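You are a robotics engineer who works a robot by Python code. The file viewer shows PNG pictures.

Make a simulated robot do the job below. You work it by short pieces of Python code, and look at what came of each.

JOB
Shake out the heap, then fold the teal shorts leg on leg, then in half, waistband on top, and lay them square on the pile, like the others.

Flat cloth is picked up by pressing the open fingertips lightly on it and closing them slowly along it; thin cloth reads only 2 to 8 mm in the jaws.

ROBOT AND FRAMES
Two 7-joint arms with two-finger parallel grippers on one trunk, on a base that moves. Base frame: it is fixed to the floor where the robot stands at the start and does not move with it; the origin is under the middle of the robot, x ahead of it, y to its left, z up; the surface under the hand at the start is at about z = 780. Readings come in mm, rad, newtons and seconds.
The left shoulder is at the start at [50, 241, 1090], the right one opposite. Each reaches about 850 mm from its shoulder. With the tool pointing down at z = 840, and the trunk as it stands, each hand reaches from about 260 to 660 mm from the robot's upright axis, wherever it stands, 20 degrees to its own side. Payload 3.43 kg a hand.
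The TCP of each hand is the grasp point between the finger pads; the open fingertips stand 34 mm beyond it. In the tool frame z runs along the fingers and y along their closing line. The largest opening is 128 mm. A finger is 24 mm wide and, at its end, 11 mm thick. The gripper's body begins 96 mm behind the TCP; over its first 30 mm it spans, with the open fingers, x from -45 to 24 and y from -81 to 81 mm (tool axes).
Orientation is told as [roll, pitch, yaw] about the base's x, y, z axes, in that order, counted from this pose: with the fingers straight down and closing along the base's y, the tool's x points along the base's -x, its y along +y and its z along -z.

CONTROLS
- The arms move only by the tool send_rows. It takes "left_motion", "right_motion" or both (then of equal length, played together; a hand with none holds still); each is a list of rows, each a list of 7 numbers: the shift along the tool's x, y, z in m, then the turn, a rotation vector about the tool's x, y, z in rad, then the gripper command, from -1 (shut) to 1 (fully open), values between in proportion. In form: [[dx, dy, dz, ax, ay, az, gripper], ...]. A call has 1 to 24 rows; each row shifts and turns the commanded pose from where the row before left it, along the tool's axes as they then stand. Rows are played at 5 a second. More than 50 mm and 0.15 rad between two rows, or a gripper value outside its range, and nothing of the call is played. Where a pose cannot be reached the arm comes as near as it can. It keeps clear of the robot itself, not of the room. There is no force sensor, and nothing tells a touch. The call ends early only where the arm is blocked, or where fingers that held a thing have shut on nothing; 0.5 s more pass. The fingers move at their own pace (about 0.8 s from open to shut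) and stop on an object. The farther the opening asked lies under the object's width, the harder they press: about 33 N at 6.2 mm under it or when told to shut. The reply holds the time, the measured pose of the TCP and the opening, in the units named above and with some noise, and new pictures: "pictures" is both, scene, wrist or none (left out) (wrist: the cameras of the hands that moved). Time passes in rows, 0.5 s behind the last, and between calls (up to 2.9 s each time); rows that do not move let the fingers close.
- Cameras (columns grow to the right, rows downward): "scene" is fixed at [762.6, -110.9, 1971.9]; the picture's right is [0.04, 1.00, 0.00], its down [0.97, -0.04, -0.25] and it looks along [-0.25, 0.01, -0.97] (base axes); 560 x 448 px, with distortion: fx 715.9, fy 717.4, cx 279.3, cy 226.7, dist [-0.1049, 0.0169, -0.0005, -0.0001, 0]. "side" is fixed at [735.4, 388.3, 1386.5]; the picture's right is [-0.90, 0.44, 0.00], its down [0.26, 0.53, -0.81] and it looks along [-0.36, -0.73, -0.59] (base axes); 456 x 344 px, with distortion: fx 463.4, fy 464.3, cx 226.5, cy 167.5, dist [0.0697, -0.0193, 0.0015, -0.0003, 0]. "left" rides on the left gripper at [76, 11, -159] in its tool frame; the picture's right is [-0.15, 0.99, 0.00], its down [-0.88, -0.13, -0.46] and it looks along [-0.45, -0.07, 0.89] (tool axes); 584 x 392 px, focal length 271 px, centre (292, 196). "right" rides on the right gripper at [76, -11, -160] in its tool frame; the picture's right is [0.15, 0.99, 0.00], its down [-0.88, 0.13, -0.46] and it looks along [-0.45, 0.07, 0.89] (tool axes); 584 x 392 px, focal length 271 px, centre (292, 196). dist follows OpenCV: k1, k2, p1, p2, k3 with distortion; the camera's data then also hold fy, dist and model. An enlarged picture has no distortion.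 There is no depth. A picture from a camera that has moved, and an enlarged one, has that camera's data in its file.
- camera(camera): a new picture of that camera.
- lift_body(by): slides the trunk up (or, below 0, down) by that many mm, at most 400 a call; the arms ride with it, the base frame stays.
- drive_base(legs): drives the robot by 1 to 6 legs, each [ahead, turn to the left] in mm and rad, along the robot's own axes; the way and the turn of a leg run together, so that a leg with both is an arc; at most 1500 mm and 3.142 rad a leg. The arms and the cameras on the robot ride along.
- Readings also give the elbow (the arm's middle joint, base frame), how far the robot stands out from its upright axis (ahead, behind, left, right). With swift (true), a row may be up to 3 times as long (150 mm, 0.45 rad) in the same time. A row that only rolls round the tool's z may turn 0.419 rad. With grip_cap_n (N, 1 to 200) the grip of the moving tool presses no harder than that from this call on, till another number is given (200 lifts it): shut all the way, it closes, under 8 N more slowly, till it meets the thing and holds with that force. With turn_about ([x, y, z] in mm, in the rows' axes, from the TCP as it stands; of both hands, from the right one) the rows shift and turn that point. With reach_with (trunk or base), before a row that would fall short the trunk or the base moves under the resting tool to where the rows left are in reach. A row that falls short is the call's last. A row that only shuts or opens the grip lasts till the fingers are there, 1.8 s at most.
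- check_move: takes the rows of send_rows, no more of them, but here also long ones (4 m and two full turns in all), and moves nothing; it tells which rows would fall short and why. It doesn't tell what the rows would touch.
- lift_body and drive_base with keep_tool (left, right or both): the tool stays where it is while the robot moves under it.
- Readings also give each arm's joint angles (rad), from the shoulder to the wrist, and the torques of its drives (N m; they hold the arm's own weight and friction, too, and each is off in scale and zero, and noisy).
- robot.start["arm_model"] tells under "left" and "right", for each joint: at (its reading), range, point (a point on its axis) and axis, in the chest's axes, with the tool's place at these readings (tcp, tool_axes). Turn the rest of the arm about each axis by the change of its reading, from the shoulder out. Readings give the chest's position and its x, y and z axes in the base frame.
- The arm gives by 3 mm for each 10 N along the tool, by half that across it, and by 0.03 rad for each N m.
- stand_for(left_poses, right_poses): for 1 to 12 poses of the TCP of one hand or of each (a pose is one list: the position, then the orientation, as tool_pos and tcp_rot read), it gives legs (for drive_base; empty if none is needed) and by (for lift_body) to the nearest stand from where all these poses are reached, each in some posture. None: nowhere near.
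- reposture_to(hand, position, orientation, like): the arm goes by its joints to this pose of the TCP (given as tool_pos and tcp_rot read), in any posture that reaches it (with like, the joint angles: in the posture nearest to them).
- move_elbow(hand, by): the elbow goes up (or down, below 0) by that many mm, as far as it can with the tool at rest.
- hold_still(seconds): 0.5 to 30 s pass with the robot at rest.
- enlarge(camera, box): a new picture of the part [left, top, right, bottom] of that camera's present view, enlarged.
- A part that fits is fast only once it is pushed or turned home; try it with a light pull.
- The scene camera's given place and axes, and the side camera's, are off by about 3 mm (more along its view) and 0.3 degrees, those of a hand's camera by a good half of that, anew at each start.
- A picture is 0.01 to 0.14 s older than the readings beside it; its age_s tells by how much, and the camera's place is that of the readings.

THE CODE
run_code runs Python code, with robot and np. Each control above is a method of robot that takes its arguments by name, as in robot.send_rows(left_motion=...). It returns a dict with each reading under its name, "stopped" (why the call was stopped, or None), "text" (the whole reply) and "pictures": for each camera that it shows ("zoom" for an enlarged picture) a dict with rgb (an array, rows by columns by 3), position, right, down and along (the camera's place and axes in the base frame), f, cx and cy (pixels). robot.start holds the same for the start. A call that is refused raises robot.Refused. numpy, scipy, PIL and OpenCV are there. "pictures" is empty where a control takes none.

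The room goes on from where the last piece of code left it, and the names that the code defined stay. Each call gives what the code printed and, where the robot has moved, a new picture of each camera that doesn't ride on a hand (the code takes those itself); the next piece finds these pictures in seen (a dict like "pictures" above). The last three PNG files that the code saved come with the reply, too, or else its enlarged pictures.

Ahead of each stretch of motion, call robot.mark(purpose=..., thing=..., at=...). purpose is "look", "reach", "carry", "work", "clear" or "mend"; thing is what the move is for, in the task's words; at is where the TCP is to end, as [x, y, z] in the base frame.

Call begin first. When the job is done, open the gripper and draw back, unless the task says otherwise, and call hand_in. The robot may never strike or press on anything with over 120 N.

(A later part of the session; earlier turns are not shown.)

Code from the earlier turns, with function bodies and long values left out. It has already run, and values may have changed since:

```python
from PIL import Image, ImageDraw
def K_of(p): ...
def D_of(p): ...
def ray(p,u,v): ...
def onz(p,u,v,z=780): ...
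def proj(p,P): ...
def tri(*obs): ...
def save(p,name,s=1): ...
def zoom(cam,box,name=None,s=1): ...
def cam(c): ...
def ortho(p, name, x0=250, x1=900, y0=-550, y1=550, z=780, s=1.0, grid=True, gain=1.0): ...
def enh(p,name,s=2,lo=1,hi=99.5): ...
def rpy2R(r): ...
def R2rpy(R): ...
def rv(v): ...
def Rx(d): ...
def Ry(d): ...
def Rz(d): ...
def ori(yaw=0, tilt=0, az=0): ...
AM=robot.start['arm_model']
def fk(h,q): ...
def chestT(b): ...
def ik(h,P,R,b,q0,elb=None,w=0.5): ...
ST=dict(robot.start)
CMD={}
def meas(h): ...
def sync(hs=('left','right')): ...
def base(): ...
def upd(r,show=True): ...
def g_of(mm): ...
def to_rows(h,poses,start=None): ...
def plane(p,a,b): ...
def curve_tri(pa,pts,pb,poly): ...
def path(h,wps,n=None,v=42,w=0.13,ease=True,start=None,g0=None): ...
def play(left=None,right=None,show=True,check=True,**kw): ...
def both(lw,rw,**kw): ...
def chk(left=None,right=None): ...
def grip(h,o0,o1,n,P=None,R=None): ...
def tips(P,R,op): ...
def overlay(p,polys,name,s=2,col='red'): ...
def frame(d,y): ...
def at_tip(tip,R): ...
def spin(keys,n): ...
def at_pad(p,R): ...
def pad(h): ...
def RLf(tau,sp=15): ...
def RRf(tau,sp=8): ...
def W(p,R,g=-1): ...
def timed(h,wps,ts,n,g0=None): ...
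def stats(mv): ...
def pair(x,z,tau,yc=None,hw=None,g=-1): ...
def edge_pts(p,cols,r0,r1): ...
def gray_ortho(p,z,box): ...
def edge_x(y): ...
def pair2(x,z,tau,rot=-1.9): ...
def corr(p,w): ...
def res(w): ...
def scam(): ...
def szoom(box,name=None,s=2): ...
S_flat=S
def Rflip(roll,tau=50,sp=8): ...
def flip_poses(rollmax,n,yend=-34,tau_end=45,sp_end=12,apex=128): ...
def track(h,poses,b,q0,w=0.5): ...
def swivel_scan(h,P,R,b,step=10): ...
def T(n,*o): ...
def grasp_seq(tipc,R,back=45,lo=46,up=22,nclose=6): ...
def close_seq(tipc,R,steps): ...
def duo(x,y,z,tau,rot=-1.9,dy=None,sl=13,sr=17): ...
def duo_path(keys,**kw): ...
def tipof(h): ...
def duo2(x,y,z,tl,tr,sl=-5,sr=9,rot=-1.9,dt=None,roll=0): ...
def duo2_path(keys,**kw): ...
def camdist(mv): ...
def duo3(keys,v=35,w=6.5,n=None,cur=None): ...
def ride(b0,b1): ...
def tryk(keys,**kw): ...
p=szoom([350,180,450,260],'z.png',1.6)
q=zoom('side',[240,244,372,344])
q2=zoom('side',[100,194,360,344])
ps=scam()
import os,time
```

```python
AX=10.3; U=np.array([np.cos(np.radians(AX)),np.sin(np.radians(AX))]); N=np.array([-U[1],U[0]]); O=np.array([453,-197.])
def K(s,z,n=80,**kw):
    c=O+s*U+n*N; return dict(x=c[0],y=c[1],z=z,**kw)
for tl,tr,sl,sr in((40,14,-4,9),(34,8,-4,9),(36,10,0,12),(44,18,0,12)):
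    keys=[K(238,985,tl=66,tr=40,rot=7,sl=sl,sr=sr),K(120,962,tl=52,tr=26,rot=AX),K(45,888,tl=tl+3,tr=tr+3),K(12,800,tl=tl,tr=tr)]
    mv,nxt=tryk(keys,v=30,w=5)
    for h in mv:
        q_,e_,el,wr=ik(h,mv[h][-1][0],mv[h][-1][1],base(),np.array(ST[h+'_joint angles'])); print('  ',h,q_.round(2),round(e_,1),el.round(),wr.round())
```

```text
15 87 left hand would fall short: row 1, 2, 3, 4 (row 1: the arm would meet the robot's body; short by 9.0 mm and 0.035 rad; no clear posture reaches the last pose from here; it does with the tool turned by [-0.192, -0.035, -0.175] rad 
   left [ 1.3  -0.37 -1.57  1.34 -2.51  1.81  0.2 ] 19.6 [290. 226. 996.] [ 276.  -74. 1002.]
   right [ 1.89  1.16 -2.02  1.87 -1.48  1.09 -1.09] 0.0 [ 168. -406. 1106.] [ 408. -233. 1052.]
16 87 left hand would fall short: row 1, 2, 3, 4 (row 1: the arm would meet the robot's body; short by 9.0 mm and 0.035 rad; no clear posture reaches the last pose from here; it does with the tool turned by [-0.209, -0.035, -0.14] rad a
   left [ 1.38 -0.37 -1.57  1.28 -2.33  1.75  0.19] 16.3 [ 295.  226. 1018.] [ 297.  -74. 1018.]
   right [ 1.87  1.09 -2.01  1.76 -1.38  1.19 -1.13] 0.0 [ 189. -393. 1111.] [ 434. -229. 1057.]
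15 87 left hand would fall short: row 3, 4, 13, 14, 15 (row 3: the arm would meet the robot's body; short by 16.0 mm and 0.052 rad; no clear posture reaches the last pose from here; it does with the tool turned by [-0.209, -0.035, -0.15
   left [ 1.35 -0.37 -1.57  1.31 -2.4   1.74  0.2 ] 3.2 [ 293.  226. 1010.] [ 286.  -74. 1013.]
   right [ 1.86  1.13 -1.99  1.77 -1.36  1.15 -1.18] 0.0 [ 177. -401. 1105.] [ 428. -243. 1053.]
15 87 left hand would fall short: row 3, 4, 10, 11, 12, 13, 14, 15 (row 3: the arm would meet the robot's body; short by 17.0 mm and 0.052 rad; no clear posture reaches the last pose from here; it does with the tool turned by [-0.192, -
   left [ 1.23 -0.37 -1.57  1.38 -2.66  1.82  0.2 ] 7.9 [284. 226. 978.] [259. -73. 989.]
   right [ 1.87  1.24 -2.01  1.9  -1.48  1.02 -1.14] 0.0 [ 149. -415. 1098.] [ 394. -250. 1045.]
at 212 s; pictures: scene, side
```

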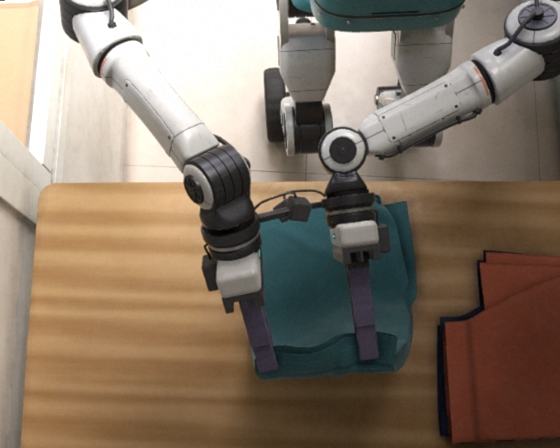

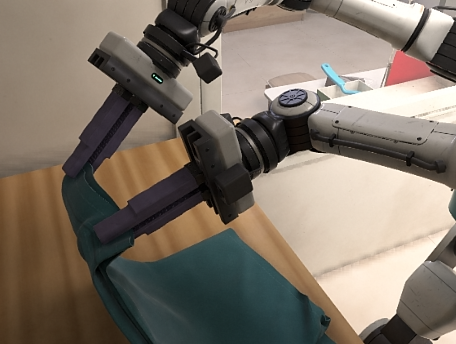

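```python
def simk(mv,b,verbose=True):
    out={}
    for h in mv:
        q_=np.array(ST[h+'_joint angles']); lo,hi=np.array(AM[h]['range']).T
        q_,e_,el,wr=ik(h,CMD[h][0],CMD[h][1],b,q_); es=[e_]; els=[el]; mg=[]
        for P_,R_,g_ in mv[h]:
            q_,e_,el,wr=ik(h,P_,R_,b,q_); es.append(e_); els.append(el); mg.append(np.minimum(q_-lo,hi-q_))
        c,C=chestT(b)
        print('  ',h,'err',np.round(max(es),1),'minmargin',np.min(mg,0).round(2),'q',q_.round(2),'elb miny',np.min(els,0)[1].round(),'wrist in chest',(C.T@(wr-c)).round())
for tl,tr in((40,14),(46,20)):
  keys=[K(238,985,tl=66,tr=40,rot=7),K(120,962,tl=54,tr=28,rot=AX),K(45,888,tl=tl+3,tr=tr+3),K(12,800,tl=tl,tr=tr)]
  mv,nxt=duo3(keys,v=30,w=5)
  for hd in(-0.1,-0.18,-0.26):
    b=base().copy(); b[2]=hd; print(tl,hd); simk(mv,b)
print(chestT(base()))
```

```text
40 -0.1
   left err 0.0 minmargin [1.13 0.06 0.67 0.96 0.38 0.24 2.57] q [ 1.55 -0.35 -1.79  1.33 -2.15  1.71  0.43] elb miny 193.0 wrist in chest [ 324. -176.  -71.]
   right err 0.0 minmargin [1.01 0.96 0.65 0.77 1.32 0.77 1.68] q [ 1.79  0.96 -1.92  1.74 -1.44  1.09 -1.13] elb miny -397.0 wrist in chest [ 469. -297.  -20.]
40 -0.18
   left err 0.0 minmargin [1.11 0.15 0.65 1.08 0.38 0.2  2.51] q [ 1.56 -0.26 -1.79  1.41 -2.13  1.74  0.49] elb miny 189.0 wrist in chest [ 337. -150.  -71.]
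   right err 0.0 minmargin [1.06 0.81 0.69 0.86 1.36 0.77 1.61] q [ 1.75  0.83 -1.88  1.66 -1.42  1.1  -1.16] elb miny -389.0 wrist in chest [ 491. -258.  -20.]
40 -0.26
   left err 0.0 minmargin [1.09 0.24 0.63 1.01 0.38 0.17 2.45] q [ 1.57 -0.17 -1.8   1.49 -2.11  1.77  0.56] elb miny 183.0 wrist in chest [ 348. -122.  -71.]
   right err 0.0 minmargin [1.1  0.65 0.73 0.77 1.4  0.76 1.51] q [ 1.71  0.7  -1.83  1.56 -1.4   1.11 -1.21] elb miny -379.0 wrist in chest [ 510. -218.  -20.]
46 -0.1
   left err 0.0 minmargin [1.13 0.03 0.67 0.95 0.38 0.22 2.53] q [ 1.5  -0.37 -1.81  1.35 -2.27  1.78  0.47] elb miny 186.0 wrist in chest [ 305. -182.  -89.]
   right err 0.0 minmargin [1.02 0.96 0.64 0.67 1.32 0.83 1.68] q [ 1.78  1.04 -1.93  1.85 -1.55  0.99 -1.08] elb miny -409.0 wrist in chest [ 444. -304.  -28.]
46 -0.18
   left err 0.0 minmargin [1.11 0.1  0.65 1.07 0.38 0.18 2.44] q [ 1.56 -0.3  -1.85  1.42 -2.19  1.78  0.56] elb miny 178.0 wrist in chest [ 319. -157.  -89.]
   right err 0.0 minmargin [1.06 0.81 0.68 0.75 1.34 0.83 1.61] q [ 1.74  0.9  -1.89  1.76 -1.52  0.99 -1.11] elb miny -402.0 wrist in chest [ 467. -268.  -28.]
46 -0.26
   left err 0.0 minmargin [1.09 0.19 0.63 0.99 0.38 0.14 2.38] q [ 1.57 -0.21 -1.86  1.5  -2.17  1.81  0.62] elb miny 171.0 wrist in chest [ 330. -131.  -89.]
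   right err 0.0 minmargin [1.1  0.65 0.72 0.77 1.37 0.82 1.51] q [ 1.7   0.77 -1.84  1.68 -1.5   1.   -1.16] elb miny -393.0 wrist in chest [ 487. -229.  -28.]
(array([ -29.1,  108.8, 1071.7]), array([[ 0.99973551, -0.02299797,  0.        ],
       [ 0.02299797,  0.99973551,  0.        ],
       [ 0.        ,  0.        ,  1.        ]]))
at 212 s; pictures: none, as the robot has not moved
```

```python
robot.mark(purpose='work',thing='teal shorts: fold in half (face the fold)',at=[692,-58,1030])
r=upd(robot.drive_base(legs=[[0,-0.26]],keep_tool='both'))
print(r['text'][:300])
print([np.round(meas(h)[0]-CMD[h][0],1) for h in('left','right')])
sync()
keys=[K(238,985,tl=66,tr=40,rot=7),K(120,962,tl=55,tr=29,rot=AX),K(45,888,tl=48,tr=22),K(14,815,tl=46,tr=20)]
mv,nxt=tryk(keys,v=30,w=5); stats(mv)
q2=zoom('side',[100,194,360,344]); enh(q2,'z3.png',2)
```

```text
t 214.8 stopped None base [-2.5700e+01  1.1010e+02 -2.4000e-01  1.0714e+03] out [770.0, 280.0, 320.0, 390.0]
  left [664.2, 5.4, 1037.3] [-1.307, -0.014, 1.658] open 5.6 elb [370.0, 271.0, 1161.0] q [ 1.89  0.09 -1.93  1.35 -2.51  1.44  0.19]
  right [673.4, -129.2, 1047.4] [0.859, 0.107, -1.424] open 7.0 elb [222.0, -283.0, 1162.0] q [ 1.89  0.33 -1.73  1.03 -1.5   0.84 -1.15]
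clock: 214.8
left_tool_pos: [664.2, 5.4, 1037.3]
left_tcp_rot: [-1.307, -0.014, 1.658]
left_opening: 5.6
left_joint angles: [1.887, 0.087, -1.927, 1.353, -2.513, 1.438, 0.194]
left_joint torques: [16.15, 1.61, 3.69, -2.82, -1.43, 0.73, 0.18]
left_elbow: [370.0, 271.0, 1161.0]
right_tool_pos: [673.4,
[array([-0.1, -0.5,  0.3]), array([-0.3,  0. , -0.1])]
14 87 every row is in reach
left 14 max step 35.5 0.069
right 14 max step 33.1 0.069
dist [133, 133, 133, 133, 133, 133, 133, 133, 133, 133, 133, 133, 133, 133]
at 215 s; pictures: scene, side, z3.png
```

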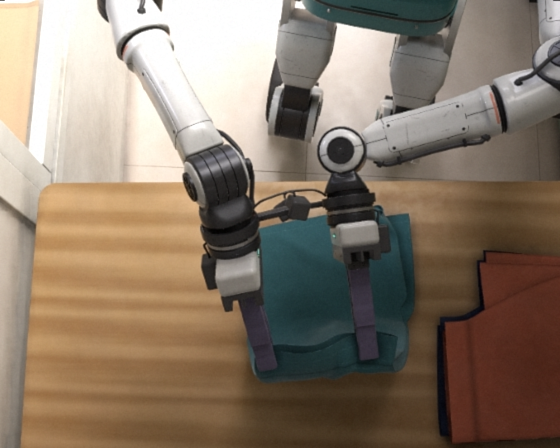

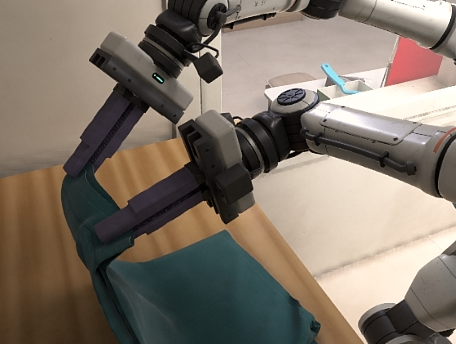

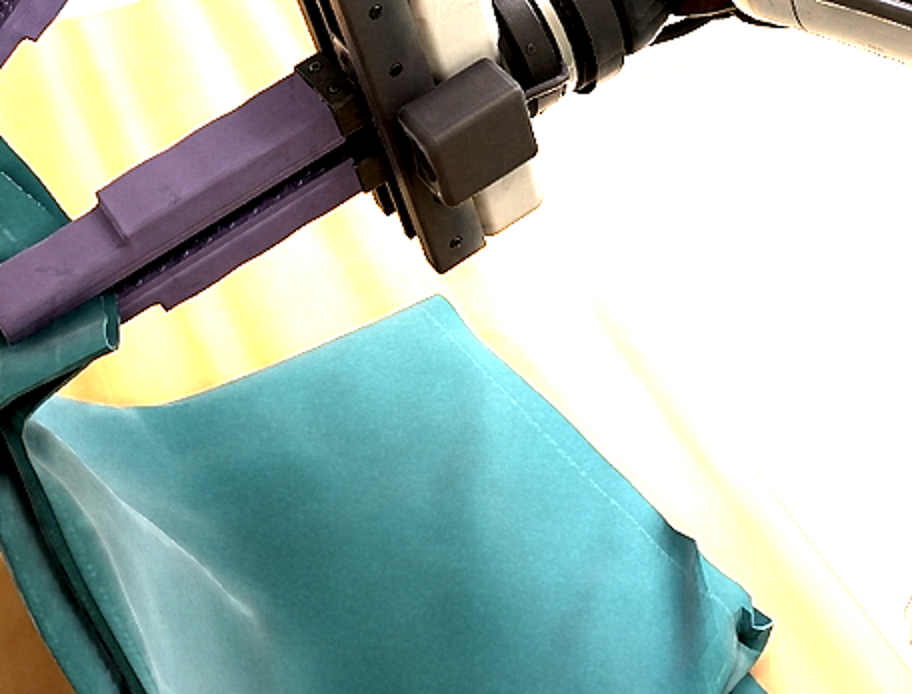

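```python
for n_,(u,v) in dict(inner=(441,294),hem1=(478,346),hem2=(580,446),hem3=(675,528),ins1=(330,342),ins2=(200,396)).items():
    print(n_,np.round(onz(q2,u/2,v/2,783),1))
p=szoom([230,170,450,346],None); save(p,'z.png',1.6)
ortho(p,'o.png',380,720,-250,200,z=781,s=2.2,gain=1.2)
```

```text
inner [ 456.3 -180.3  783. ]
hem1 [ 456.2 -137.6  783. ]
hem2 [442.8 -57.  783. ]
hem3 [428.4   4.  783. ]
ins1 [ 523.  -173.7  783. ]
ins2 [ 595.1 -168.   783. ]
at 215 s; pictures: z.png, o.png
```

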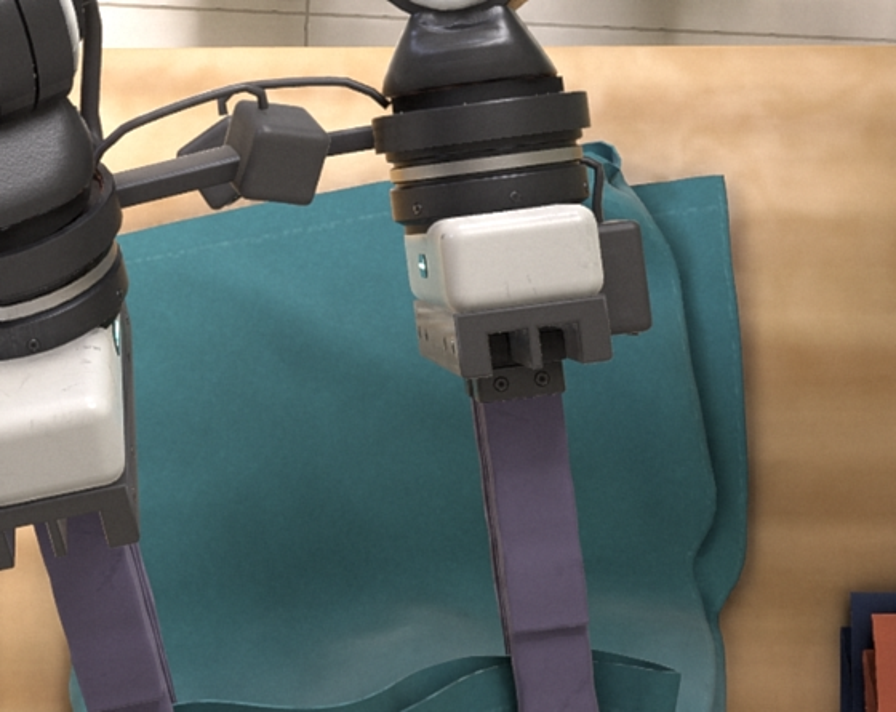

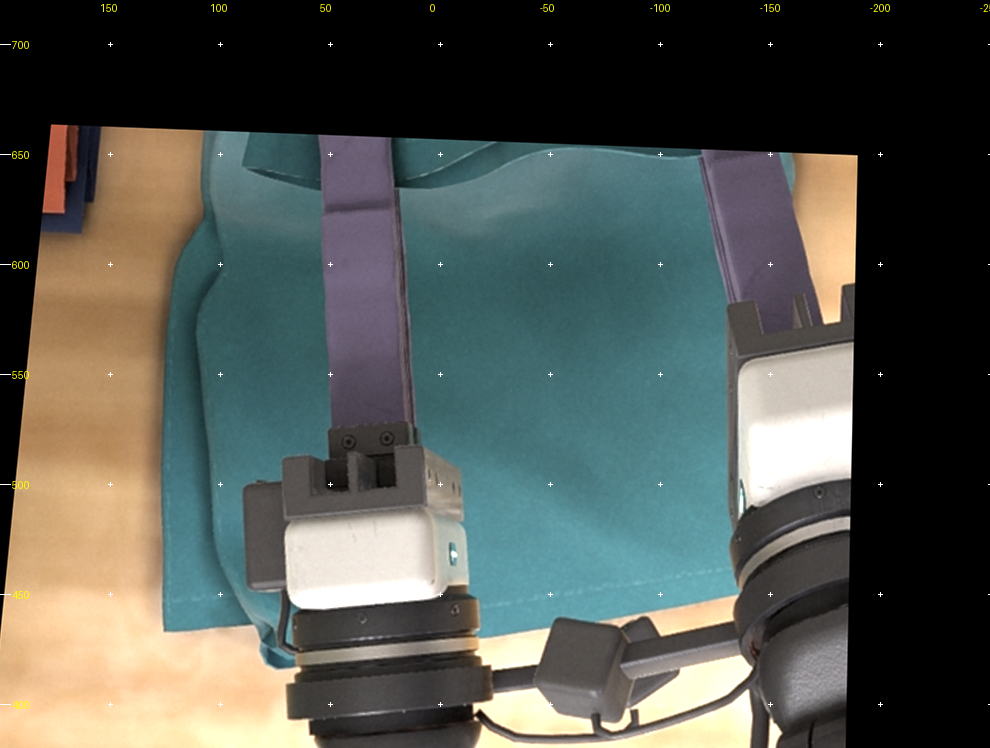

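```python
AX=8.5; U=np.array([np.cos(np.radians(AX)),np.sin(np.radians(AX))]); N=np.array([-U[1],U[0]]); O=np.array([461,-206.])
keys=[K(232,988,n=83,tl=66,tr=40,rot=6),K(122,962,n=82,tl=55,tr=29,rot=AX),K(50,890,tl=49,tr=23),K(22,830,tl=47,tr=21)]
print(keys)
mv,nxt=tryk(keys,v=27,w=5); stats(mv)
robot.mark(purpose='work',thing='teal shorts: fold in half, waistband over onto the hems',at=[round(nxt['x']),round(nxt['y']),830])
r=play(**mv)
if r is not None and not r['stopped']: CUR=nxt
p=szoom([200,170,460,378],None); 
ortho(p,'o.png',380,730,-280,200,z=785,s=2.0,gain=1.2)
save(cam('left'),'l.png',1.5); save(cam('right'),'r.png',1.5)
```

```text
[{'x': np.float64(678.183499176207), 'y': np.float64(-89.61989995889124), 'z': 988, 'tl': 66, 'tr': 40, 'rot': 6}, {'x': np.float64(569.5395636175258), 'y': np.float64(-106.86795104651031), 'z': 962, 'tl': 55, 'tr': 29, 'rot': 8.5}, {'x': np.float64(498.626040277727), 'y': np.float64(-119.48826037456612), 'z': 890, 'tl': 49, 'tr': 23}, {'x': np.float64(470.9335961035933), 'y': np.float64(-123.62692388619521), 'z': 830, 'tl': 47, 'tr': 21}]
15 87 every row is in reach
left 15 max step 29.7 0.064
right 15 max step 28.4 0.064
dist [133, 133, 133, 133, 133, 133, 133, 133, 133, 133, 133, 133, 133, 133, 133]
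t 218.7 stopped None base [-2.570e+01  1.101e+02 -2.400e-01  1.071e+03] out [600.0, 280.0, 300.0, 520.0]
  left [441.3, -63.2, 847.8] [-0.829, -0.045, 1.77] open 5.4 elb [347.0, 177.0, 1081.0] q [ 1.62 -0.23 -1.82  1.45 -2.18  1.79  0.52]
  right [471.9, -194.6, 854.6] [0.373, 0.147, -1.367] open 7.0 elb [135.0, -392.0, 1108.0] q [ 1.75  0.8  -1.82  1.65 -1.47  1.04 -1.16]
at 219 s; pictures: scene, side, o.png, l.png, r.png
```

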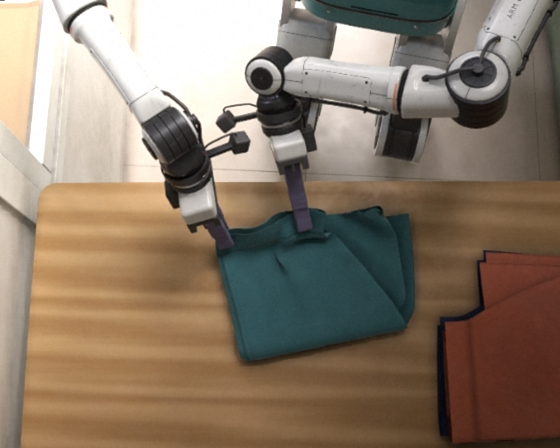

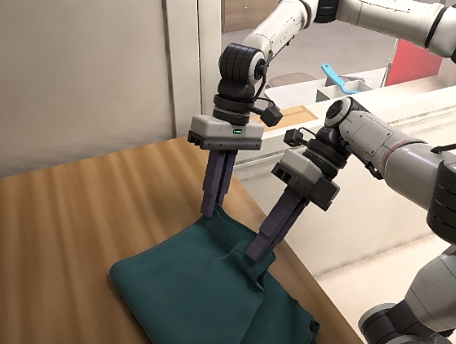

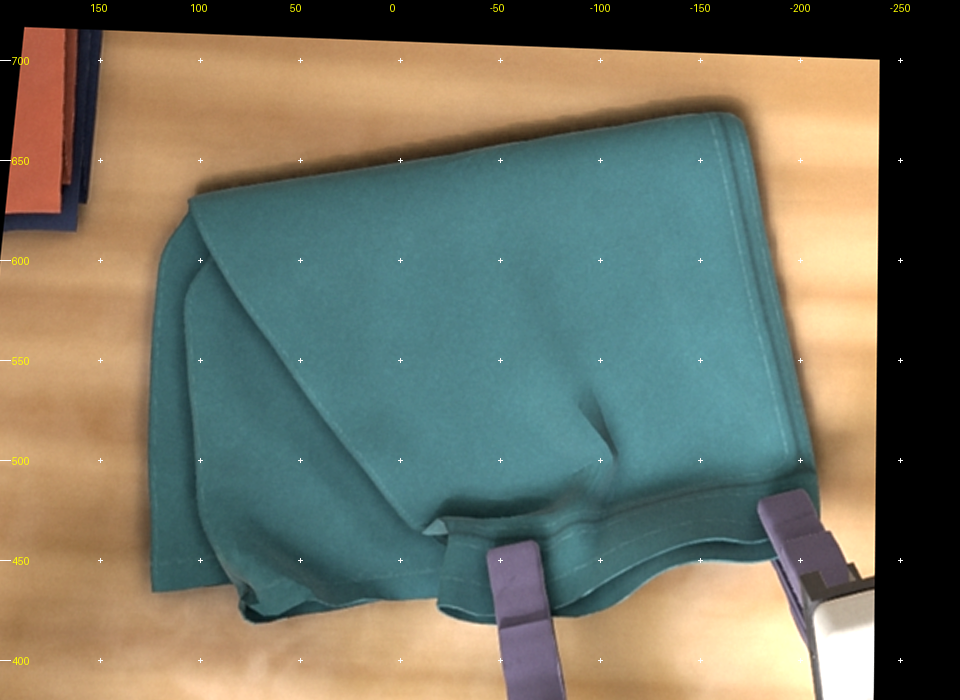

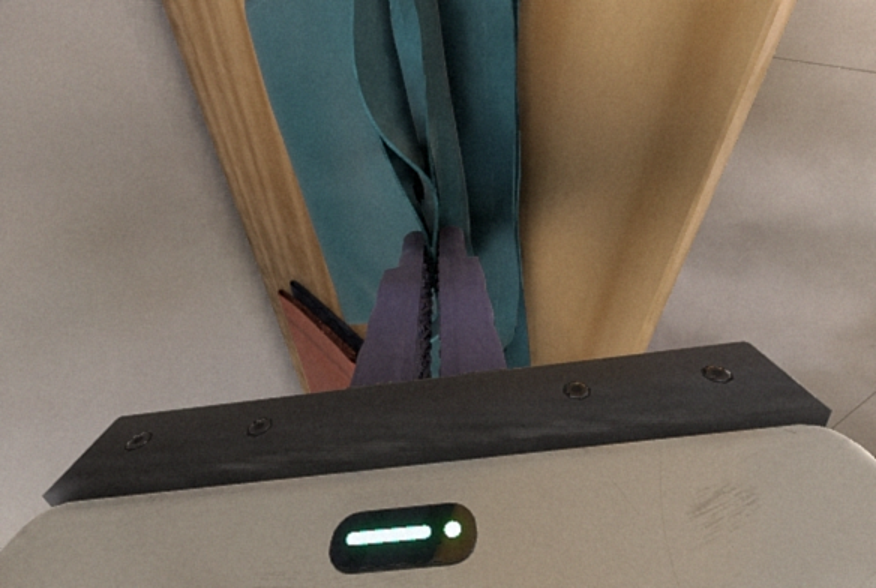

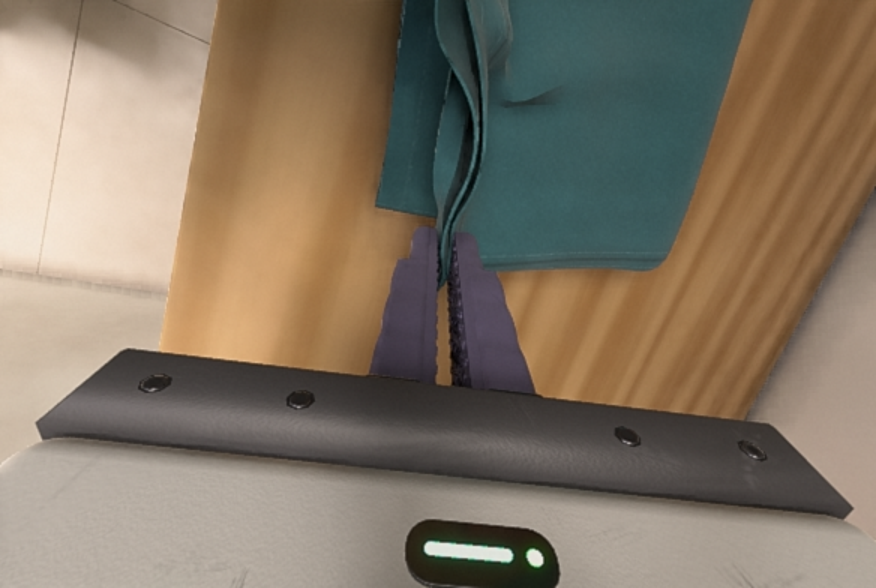

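```python
p=szoom([335,190,425,262],None); 
def enh2(p,name,s=2,gam=1.0,lo=0.5,hi=99.8):
    a=p['rgb'].astype(float); m=(a[...,1]>a[...,0]*1.25); g=a[...,1]*0.5+a[...,2]*0.5
    l,h=np.percentile(g[m],[lo,hi]); o=np.clip((g-l)/(h-l),0,1)**gam*235+10
    im=np.where(m[...,None],np.stack([o*0.8,o,o],-1),a*0.8).astype(np.uint8)
    im=Image.fromarray(im); im.resize((int(im.width*s),int(im.height*s)),Image.BICUBIC).save(name)
enh2(p,'z.png',2)
q=zoom('side',[255,284,335,344]); enh2(q,'z2.png',2)
```

```text
at 219 s; pictures: z.png, z2.png
```

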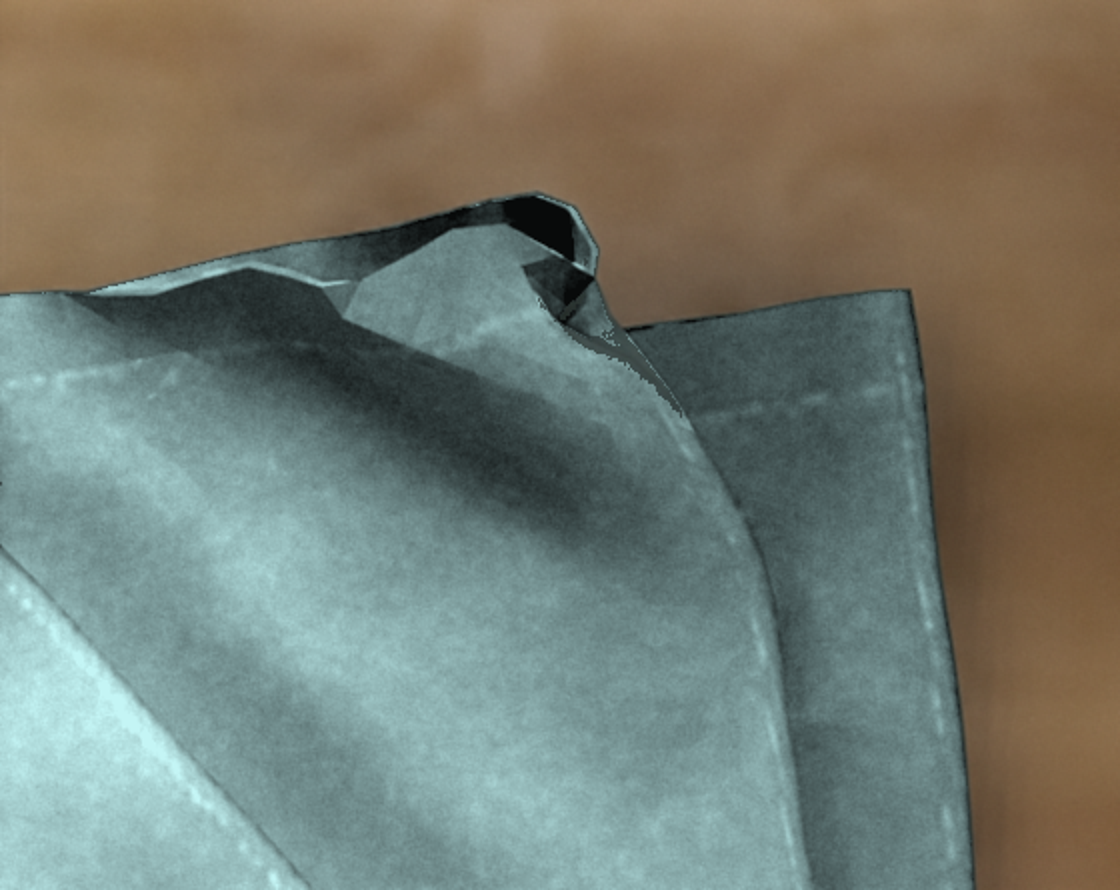

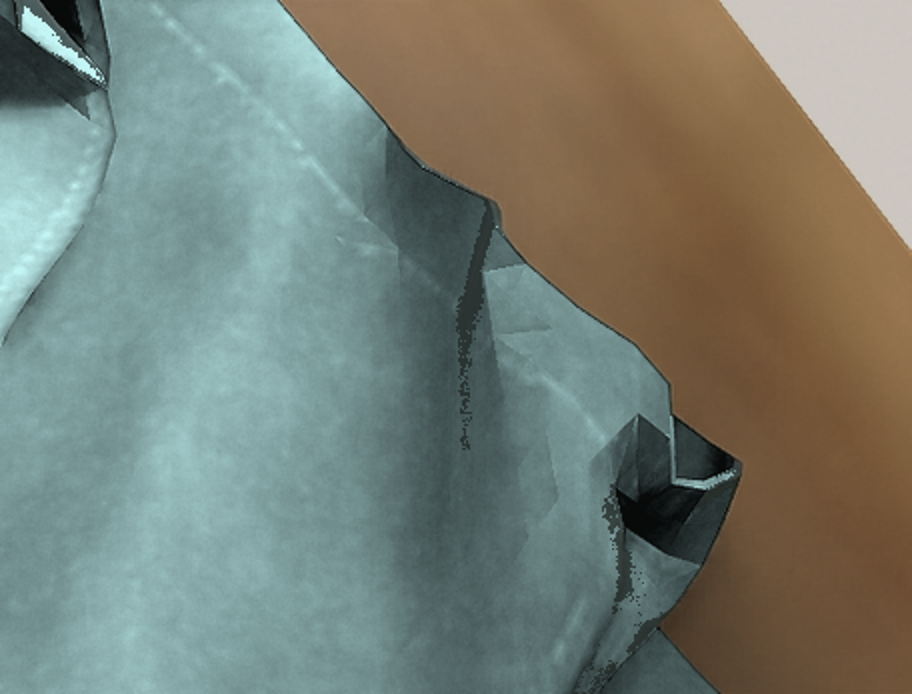

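```python
mv,nxt=tryk([K(5,803,n=84,tl=49,tr=25)],v=15,w=3)
Ul=np.array([*U,0.]); 
out={}
for h in('left','right'):
    P_,R_,_=mv[h][-1]
    g=g_of(26)
    seq=list(mv[h])+[(P_+[0,0,2],R_,g_of(14)),(P_+[0,0,5],R_,g),(P_+[0,0,6],R_,g),(P_+[0,0,6],R_,g)]
    seq+=[(P_+[0,0,8]-8*Ul,R_,g),(P_+[0,0,12]-24*Ul,R_,g),(P_+[0,0,20]-40*Ul,R_,g),(P_+[0,0,36]-50*Ul,R_,g),(P_+[0,0,52]-52*Ul,R_,g)]
    out[h]=seq
stats(out); chk(**out)
```

```text
4 81 every row is in reach
left 13 max step 18.9 0.012
right 13 max step 18.9 0.023
dist [133, 133, 133, 133, 133, 133, 133, 133, 133, 133, 133, 133, 133]
every row is in reach
at 219 s; pictures: scene, side
```

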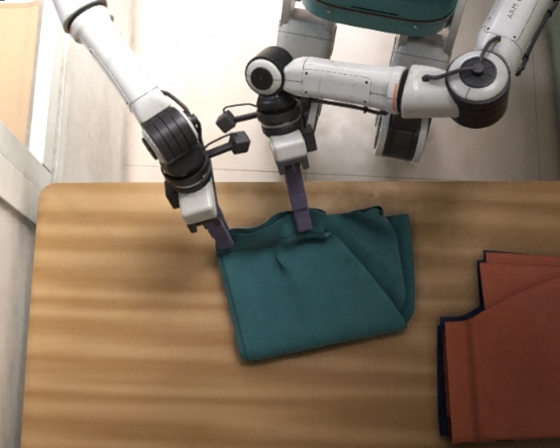

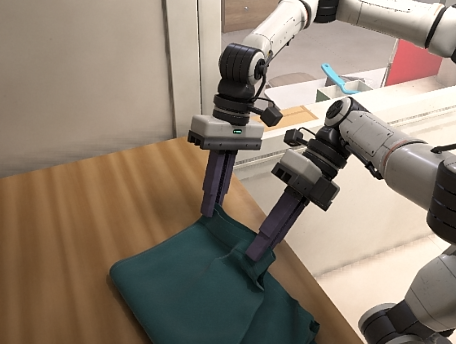

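```python
mv,nxt=duo3([K(5,803,n=84,tl=49,tr=23)],v=15,w=3)
robot.mark(purpose='work',thing='teal shorts: lay the waistband down on the hems',at=[round(nxt['x']),round(nxt['y']),803])
r=play(**mv); CUR=nxt
robot.mark(purpose='clear',thing='teal shorts: let go of the waistband',at=[405,-130,855])
out={}
for h in('left','right'):
    P_,R_,_=mv[h][-1]
    g=g_of(26)
    out[h]=[(P_+[0,0,1],R_,g_of(16)),(P_+[0,0,3],R_,g),(P_+[0,0,5],R_,g),(P_+[0,0,6],R_,g),(P_+[0,0,7]-3*Ul,R_,g)]
r=play(**out)
save(cam('left'),'l.png',1.5); save(cam('right'),'r.png',1.5)
q=zoom('side',[160,180,330,310]); enh(q,'z2.png',2)
```

```text
t 220.0 stopped None base [-2.5700e+01  1.1010e+02 -2.4000e-01  1.0772e+03] out [580.0, 280.0, 300.0, 530.0]
  left [423.3, -61.7, 821.8] [-0.862, -0.042, 1.777] open 5.4 elb [341.0, 167.0, 1068.0] q [ 1.56 -0.27 -1.89  1.46 -2.22  1.8   0.61]
  right [454.1, -193.6, 827.2] [0.407, 0.148, -1.36] open 7.4 elb [121.0, -403.0, 1099.0] q [ 1.7   0.86 -1.86  1.75 -1.57  0.94 -1.1 ]
t 221.6 stopped None base [-2.5700e+01  1.1010e+02 -2.4000e-01  1.0772e+03] out [570.0, 280.0, 300.0, 540.0]
  left [420.9, -61.8, 827.2] [-0.859, -0.044, 1.775] open 26.4 elb [341.0, 167.0, 1071.0] q [ 1.57 -0.27 -1.88  1.47 -2.22  1.81  0.61]
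  right [450.7, -194.8, 834.2] [0.407, 0.145, -1.36] open 26.4 elb [117.0, -405.0, 1102.0] q [ 1.71  0.88 -1.85  1.77 -1.57  0.96 -1.09]
at 222 s; pictures: scene, side, l.png, r.png, z2.png
```

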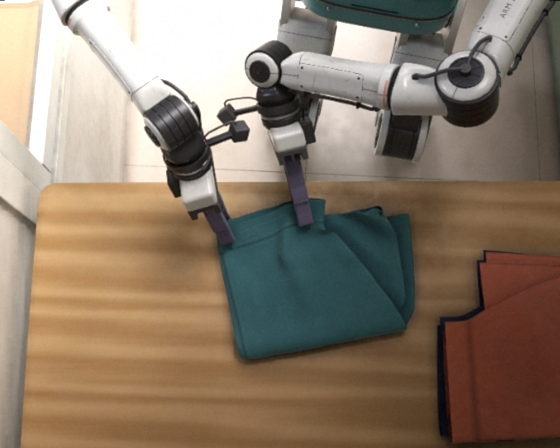

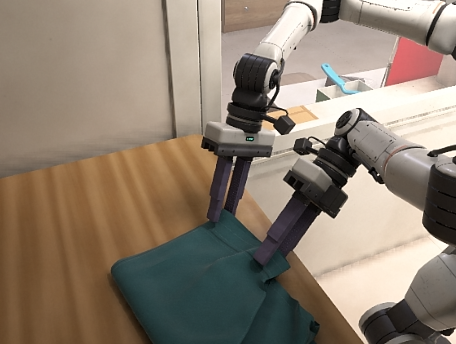

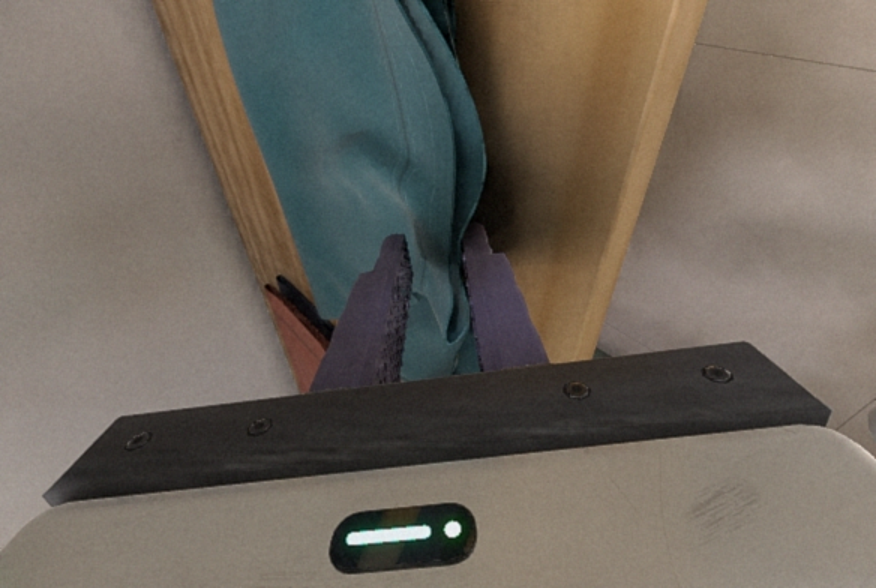

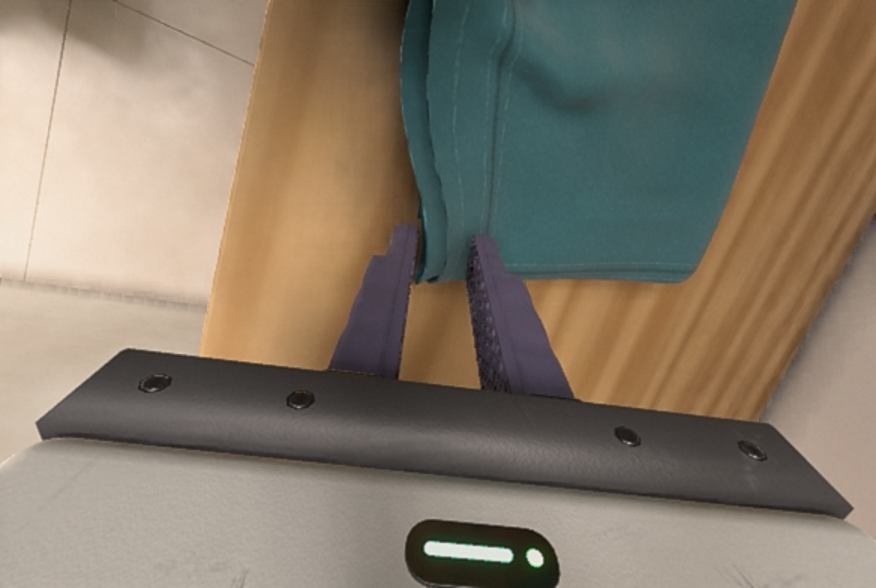

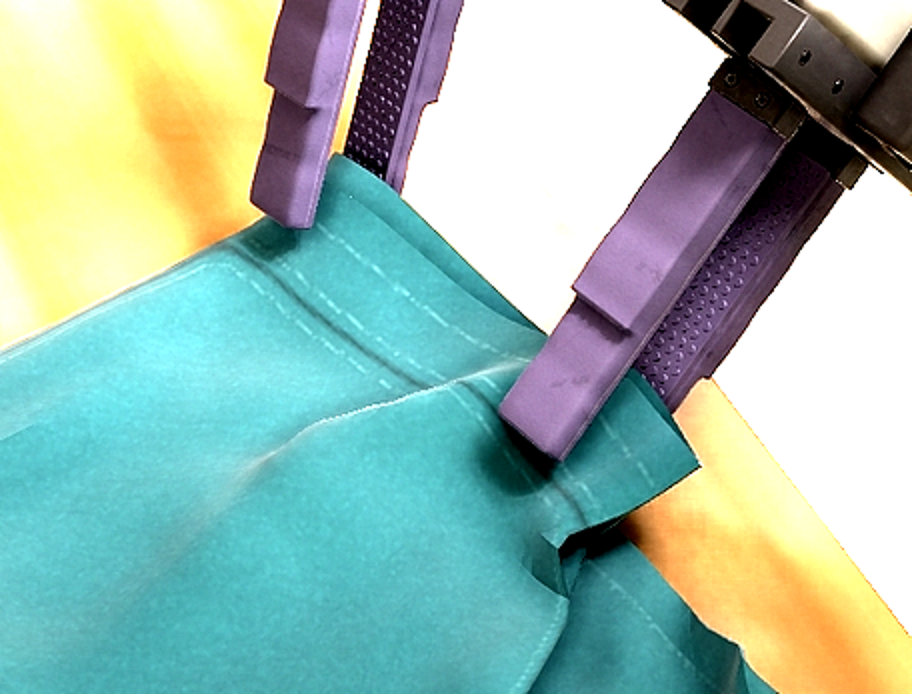

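```python
g=g_of(26)
Pl,Rl_=CMD['left']; Pr,Rr_=CMD['right']
Rk=Rz(0)@RLf(30,0)
lw=[(Pl-22*Ul+[0,0,2],Rl_,g),(Pl-42*Ul+[0,0,22],Rz(AX)@RLf(44,-4),g),(at_tip([398,30,860],Rz(4)@RLf(35,-2)),Rz(4)@RLf(35,-2),g_of(34)),(at_tip([400,100,842],Rk),Rk,g_of(40))]
rw=[(Pr-22*Ul+[0,0,4],Rr_,g),(Pr-40*Ul+[0,0,26],Rz(AX)@RRf(19,9),g),(Pr-30*Ul+[0,0,55],Rz(AX)@RRf(14,6),g_of(34)),(Pr-10*Ul+[0,0,62],Rz(AX)@RRf(10,4),g_of(40))]
ts=[2,4,7.5,10]
out=dict(left=timed('left',lw,ts,12),right=timed('right',rw,ts,12)); stats(out); print(camdist(out)); chk(**out)
```

```text
left 12 max step 34.1 0.049
right 12 max step 14.8 0.032
dist [133, 133, 134, 134, 134, 146, 174, 206, 234, 259, 285, 299]
[87, 87, 88, 89, 88, 85, 89, 105, 128, 153, 181, 196]
every row is in reach
at 222 s; pictures: scene, side
```

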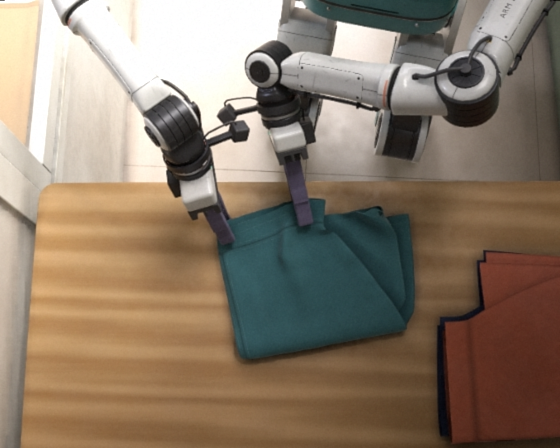

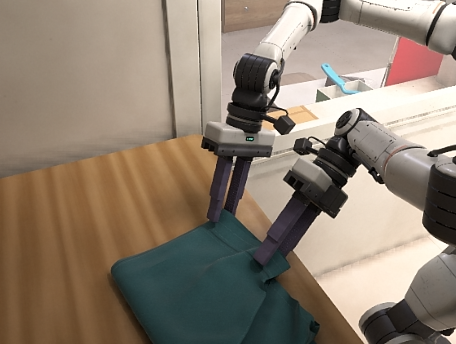

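```python
robot.mark(purpose='reach',thing='teal shorts: turned-in hem corner',at=[400,100,842])
r=play(**out)
Lk=cam('left'); save(Lk,'l.png',1.5)
uv=proj(Lk,np.array([[425,72,797.]]))[0]; print(uv)
zk=zoom('left',[int(uv[0]-60),int(uv[1]-50),int(uv[0]+60),int(uv[1]+30)]); enh2(zk,'z.png',2)
p=szoom([200,170,460,378],None); 
ortho(p,'o.png',380,730,-280,200,z=785,s=2.0,gain=1.2)
```

```text
t 224.9 stopped None base [-2.5700e+01  1.1010e+02 -2.4000e-01  1.0772e+03] out [580.0, 280.0, 410.0, 500.0]
  left [382.7, 99.9, 871.5] [-0.524, 0.0, 1.573] open 38.4 elb [381.0, 369.0, 1142.0] q [ 1.81  0.41 -1.79  2.25 -1.93  1.6   0.52]
  right [440.5, -195.4, 896.7] [0.175, 0.066, -1.41] open 39.4 elb [148.0, -376.0, 1144.0] q [ 1.87  0.72 -1.83  1.62 -1.37  1.32 -1.1 ]
[287.72044306 119.16216879]
at 225 s; pictures: scene, side, l.png, z.png, o.png
```

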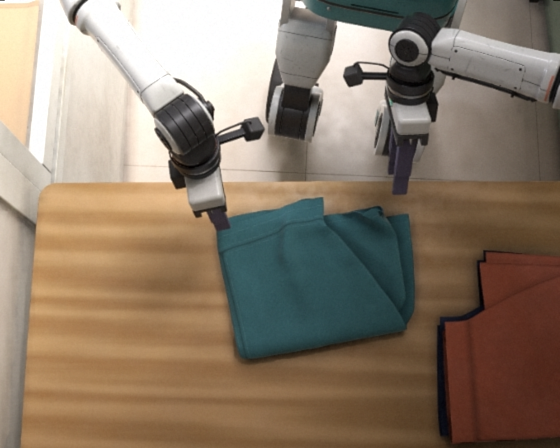

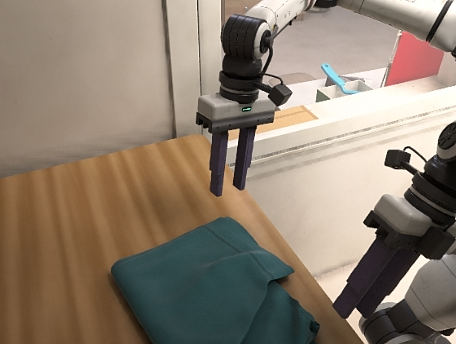

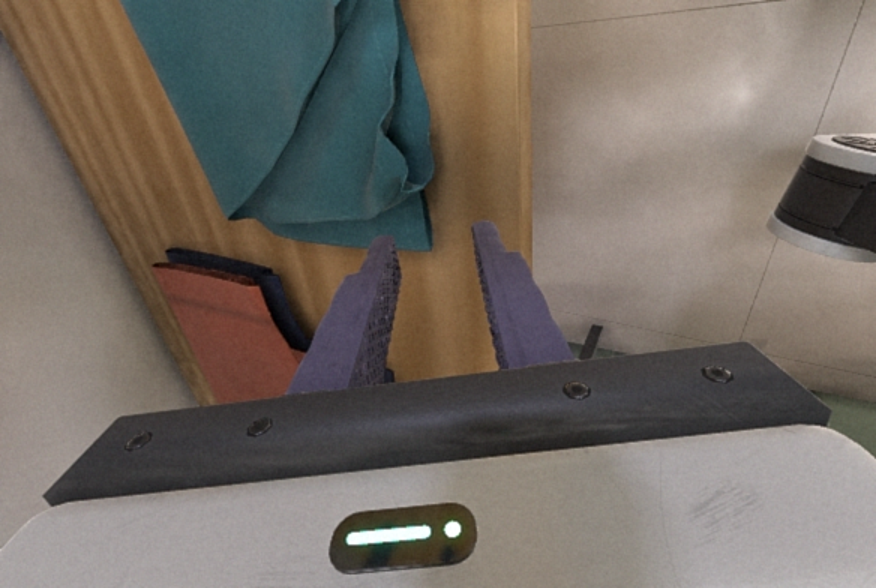

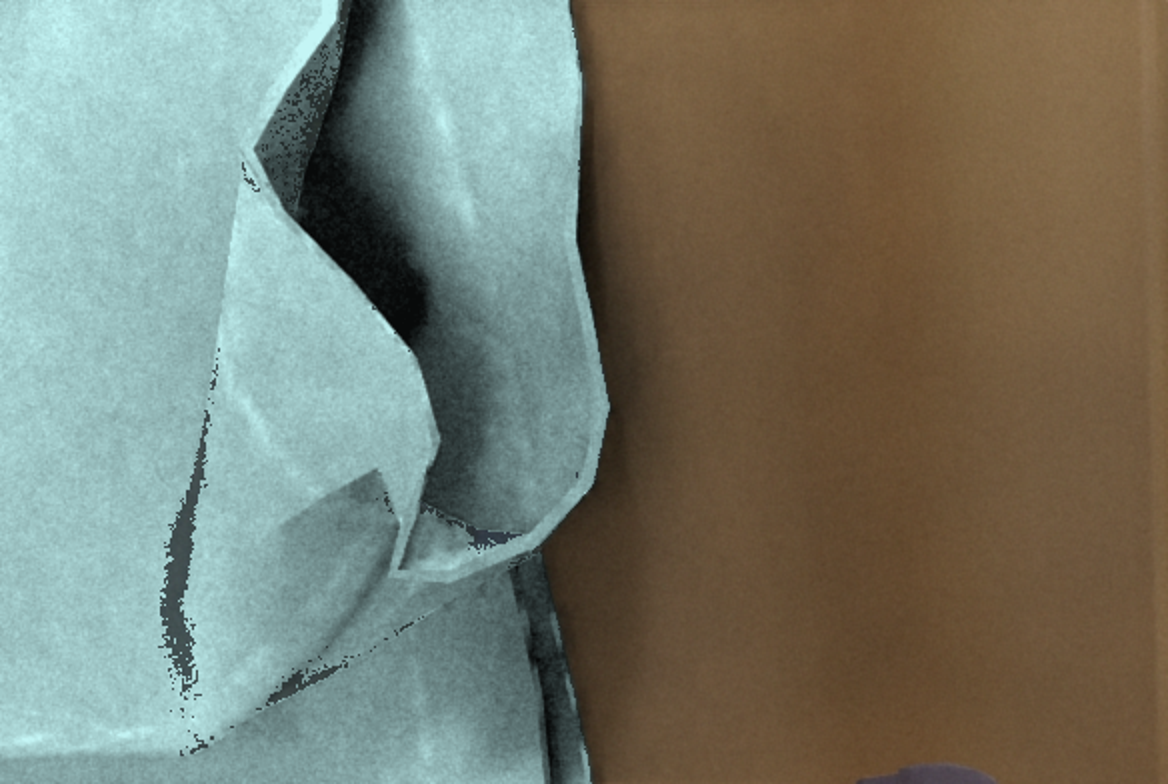

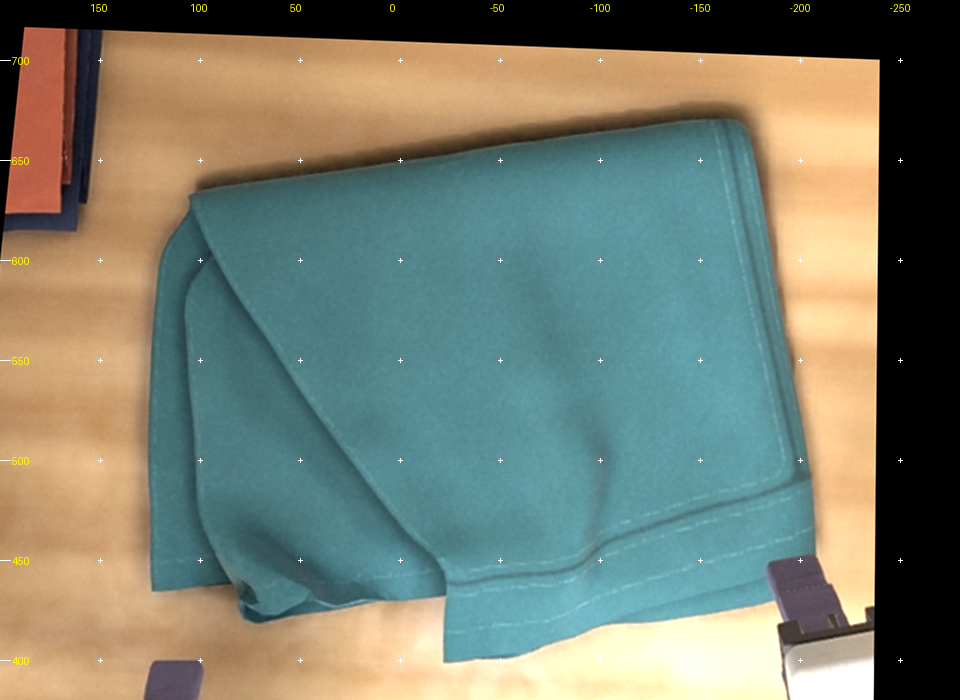

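```python
p=szoom([335,190,425,262],None); enh2(p,'z.png',2)
q=zoom('side',[255,284,335,344]); enh2(q,'z2.png',2)
zk2=zoom('left',[215,60,335,170]); enh(zk2,'z3.png',2)
print(T('corner',(zk,398,572),(q,675,480),(p,590,277)))
print(T('ridge',(zk,252,150),(q,492,203),(p,250,268)))
print(T('rim top',(zk,437,440),(q,668,385),(p,505,226)))
print(T('rim top2',(zk,415,355),(q,635,345),(p,460,230)))
print(T('rim low',(zk,447,578),(q,738,465),(p,597,250)))
print(T('pocket',(zk,380,470),(q,638,415),(p,525,265)))
```

```text
corner [439.3  75.9 808.7] [0.2 1.3 1.4]
[439.25979329  75.9428505  808.74852947]
ridge [439.3  33.7 816.2] [4.9 2.1 5.6]
[439.3333715   33.72797956 816.22716591]
rim top [432.   64.4 809.5] [0.2 1.6 1.7]
[431.97433704  64.3563513  809.45534214]
rim top2 [432.5  57.6 809.8] [0.7 1.6 2. ]
[432.46067412  57.57123162 809.82834389]
rim low [433.5  77.3 809.1] [0.9 1.2 0.6]
[433.49213961  77.28998929 809.13492093]
pocket [438.1  66.6 810.1] [0.3 1.8 2. ]
[438.10384651  66.62829003 810.10840903]
at 225 s; pictures: z.png, z2.png, z3.png
```

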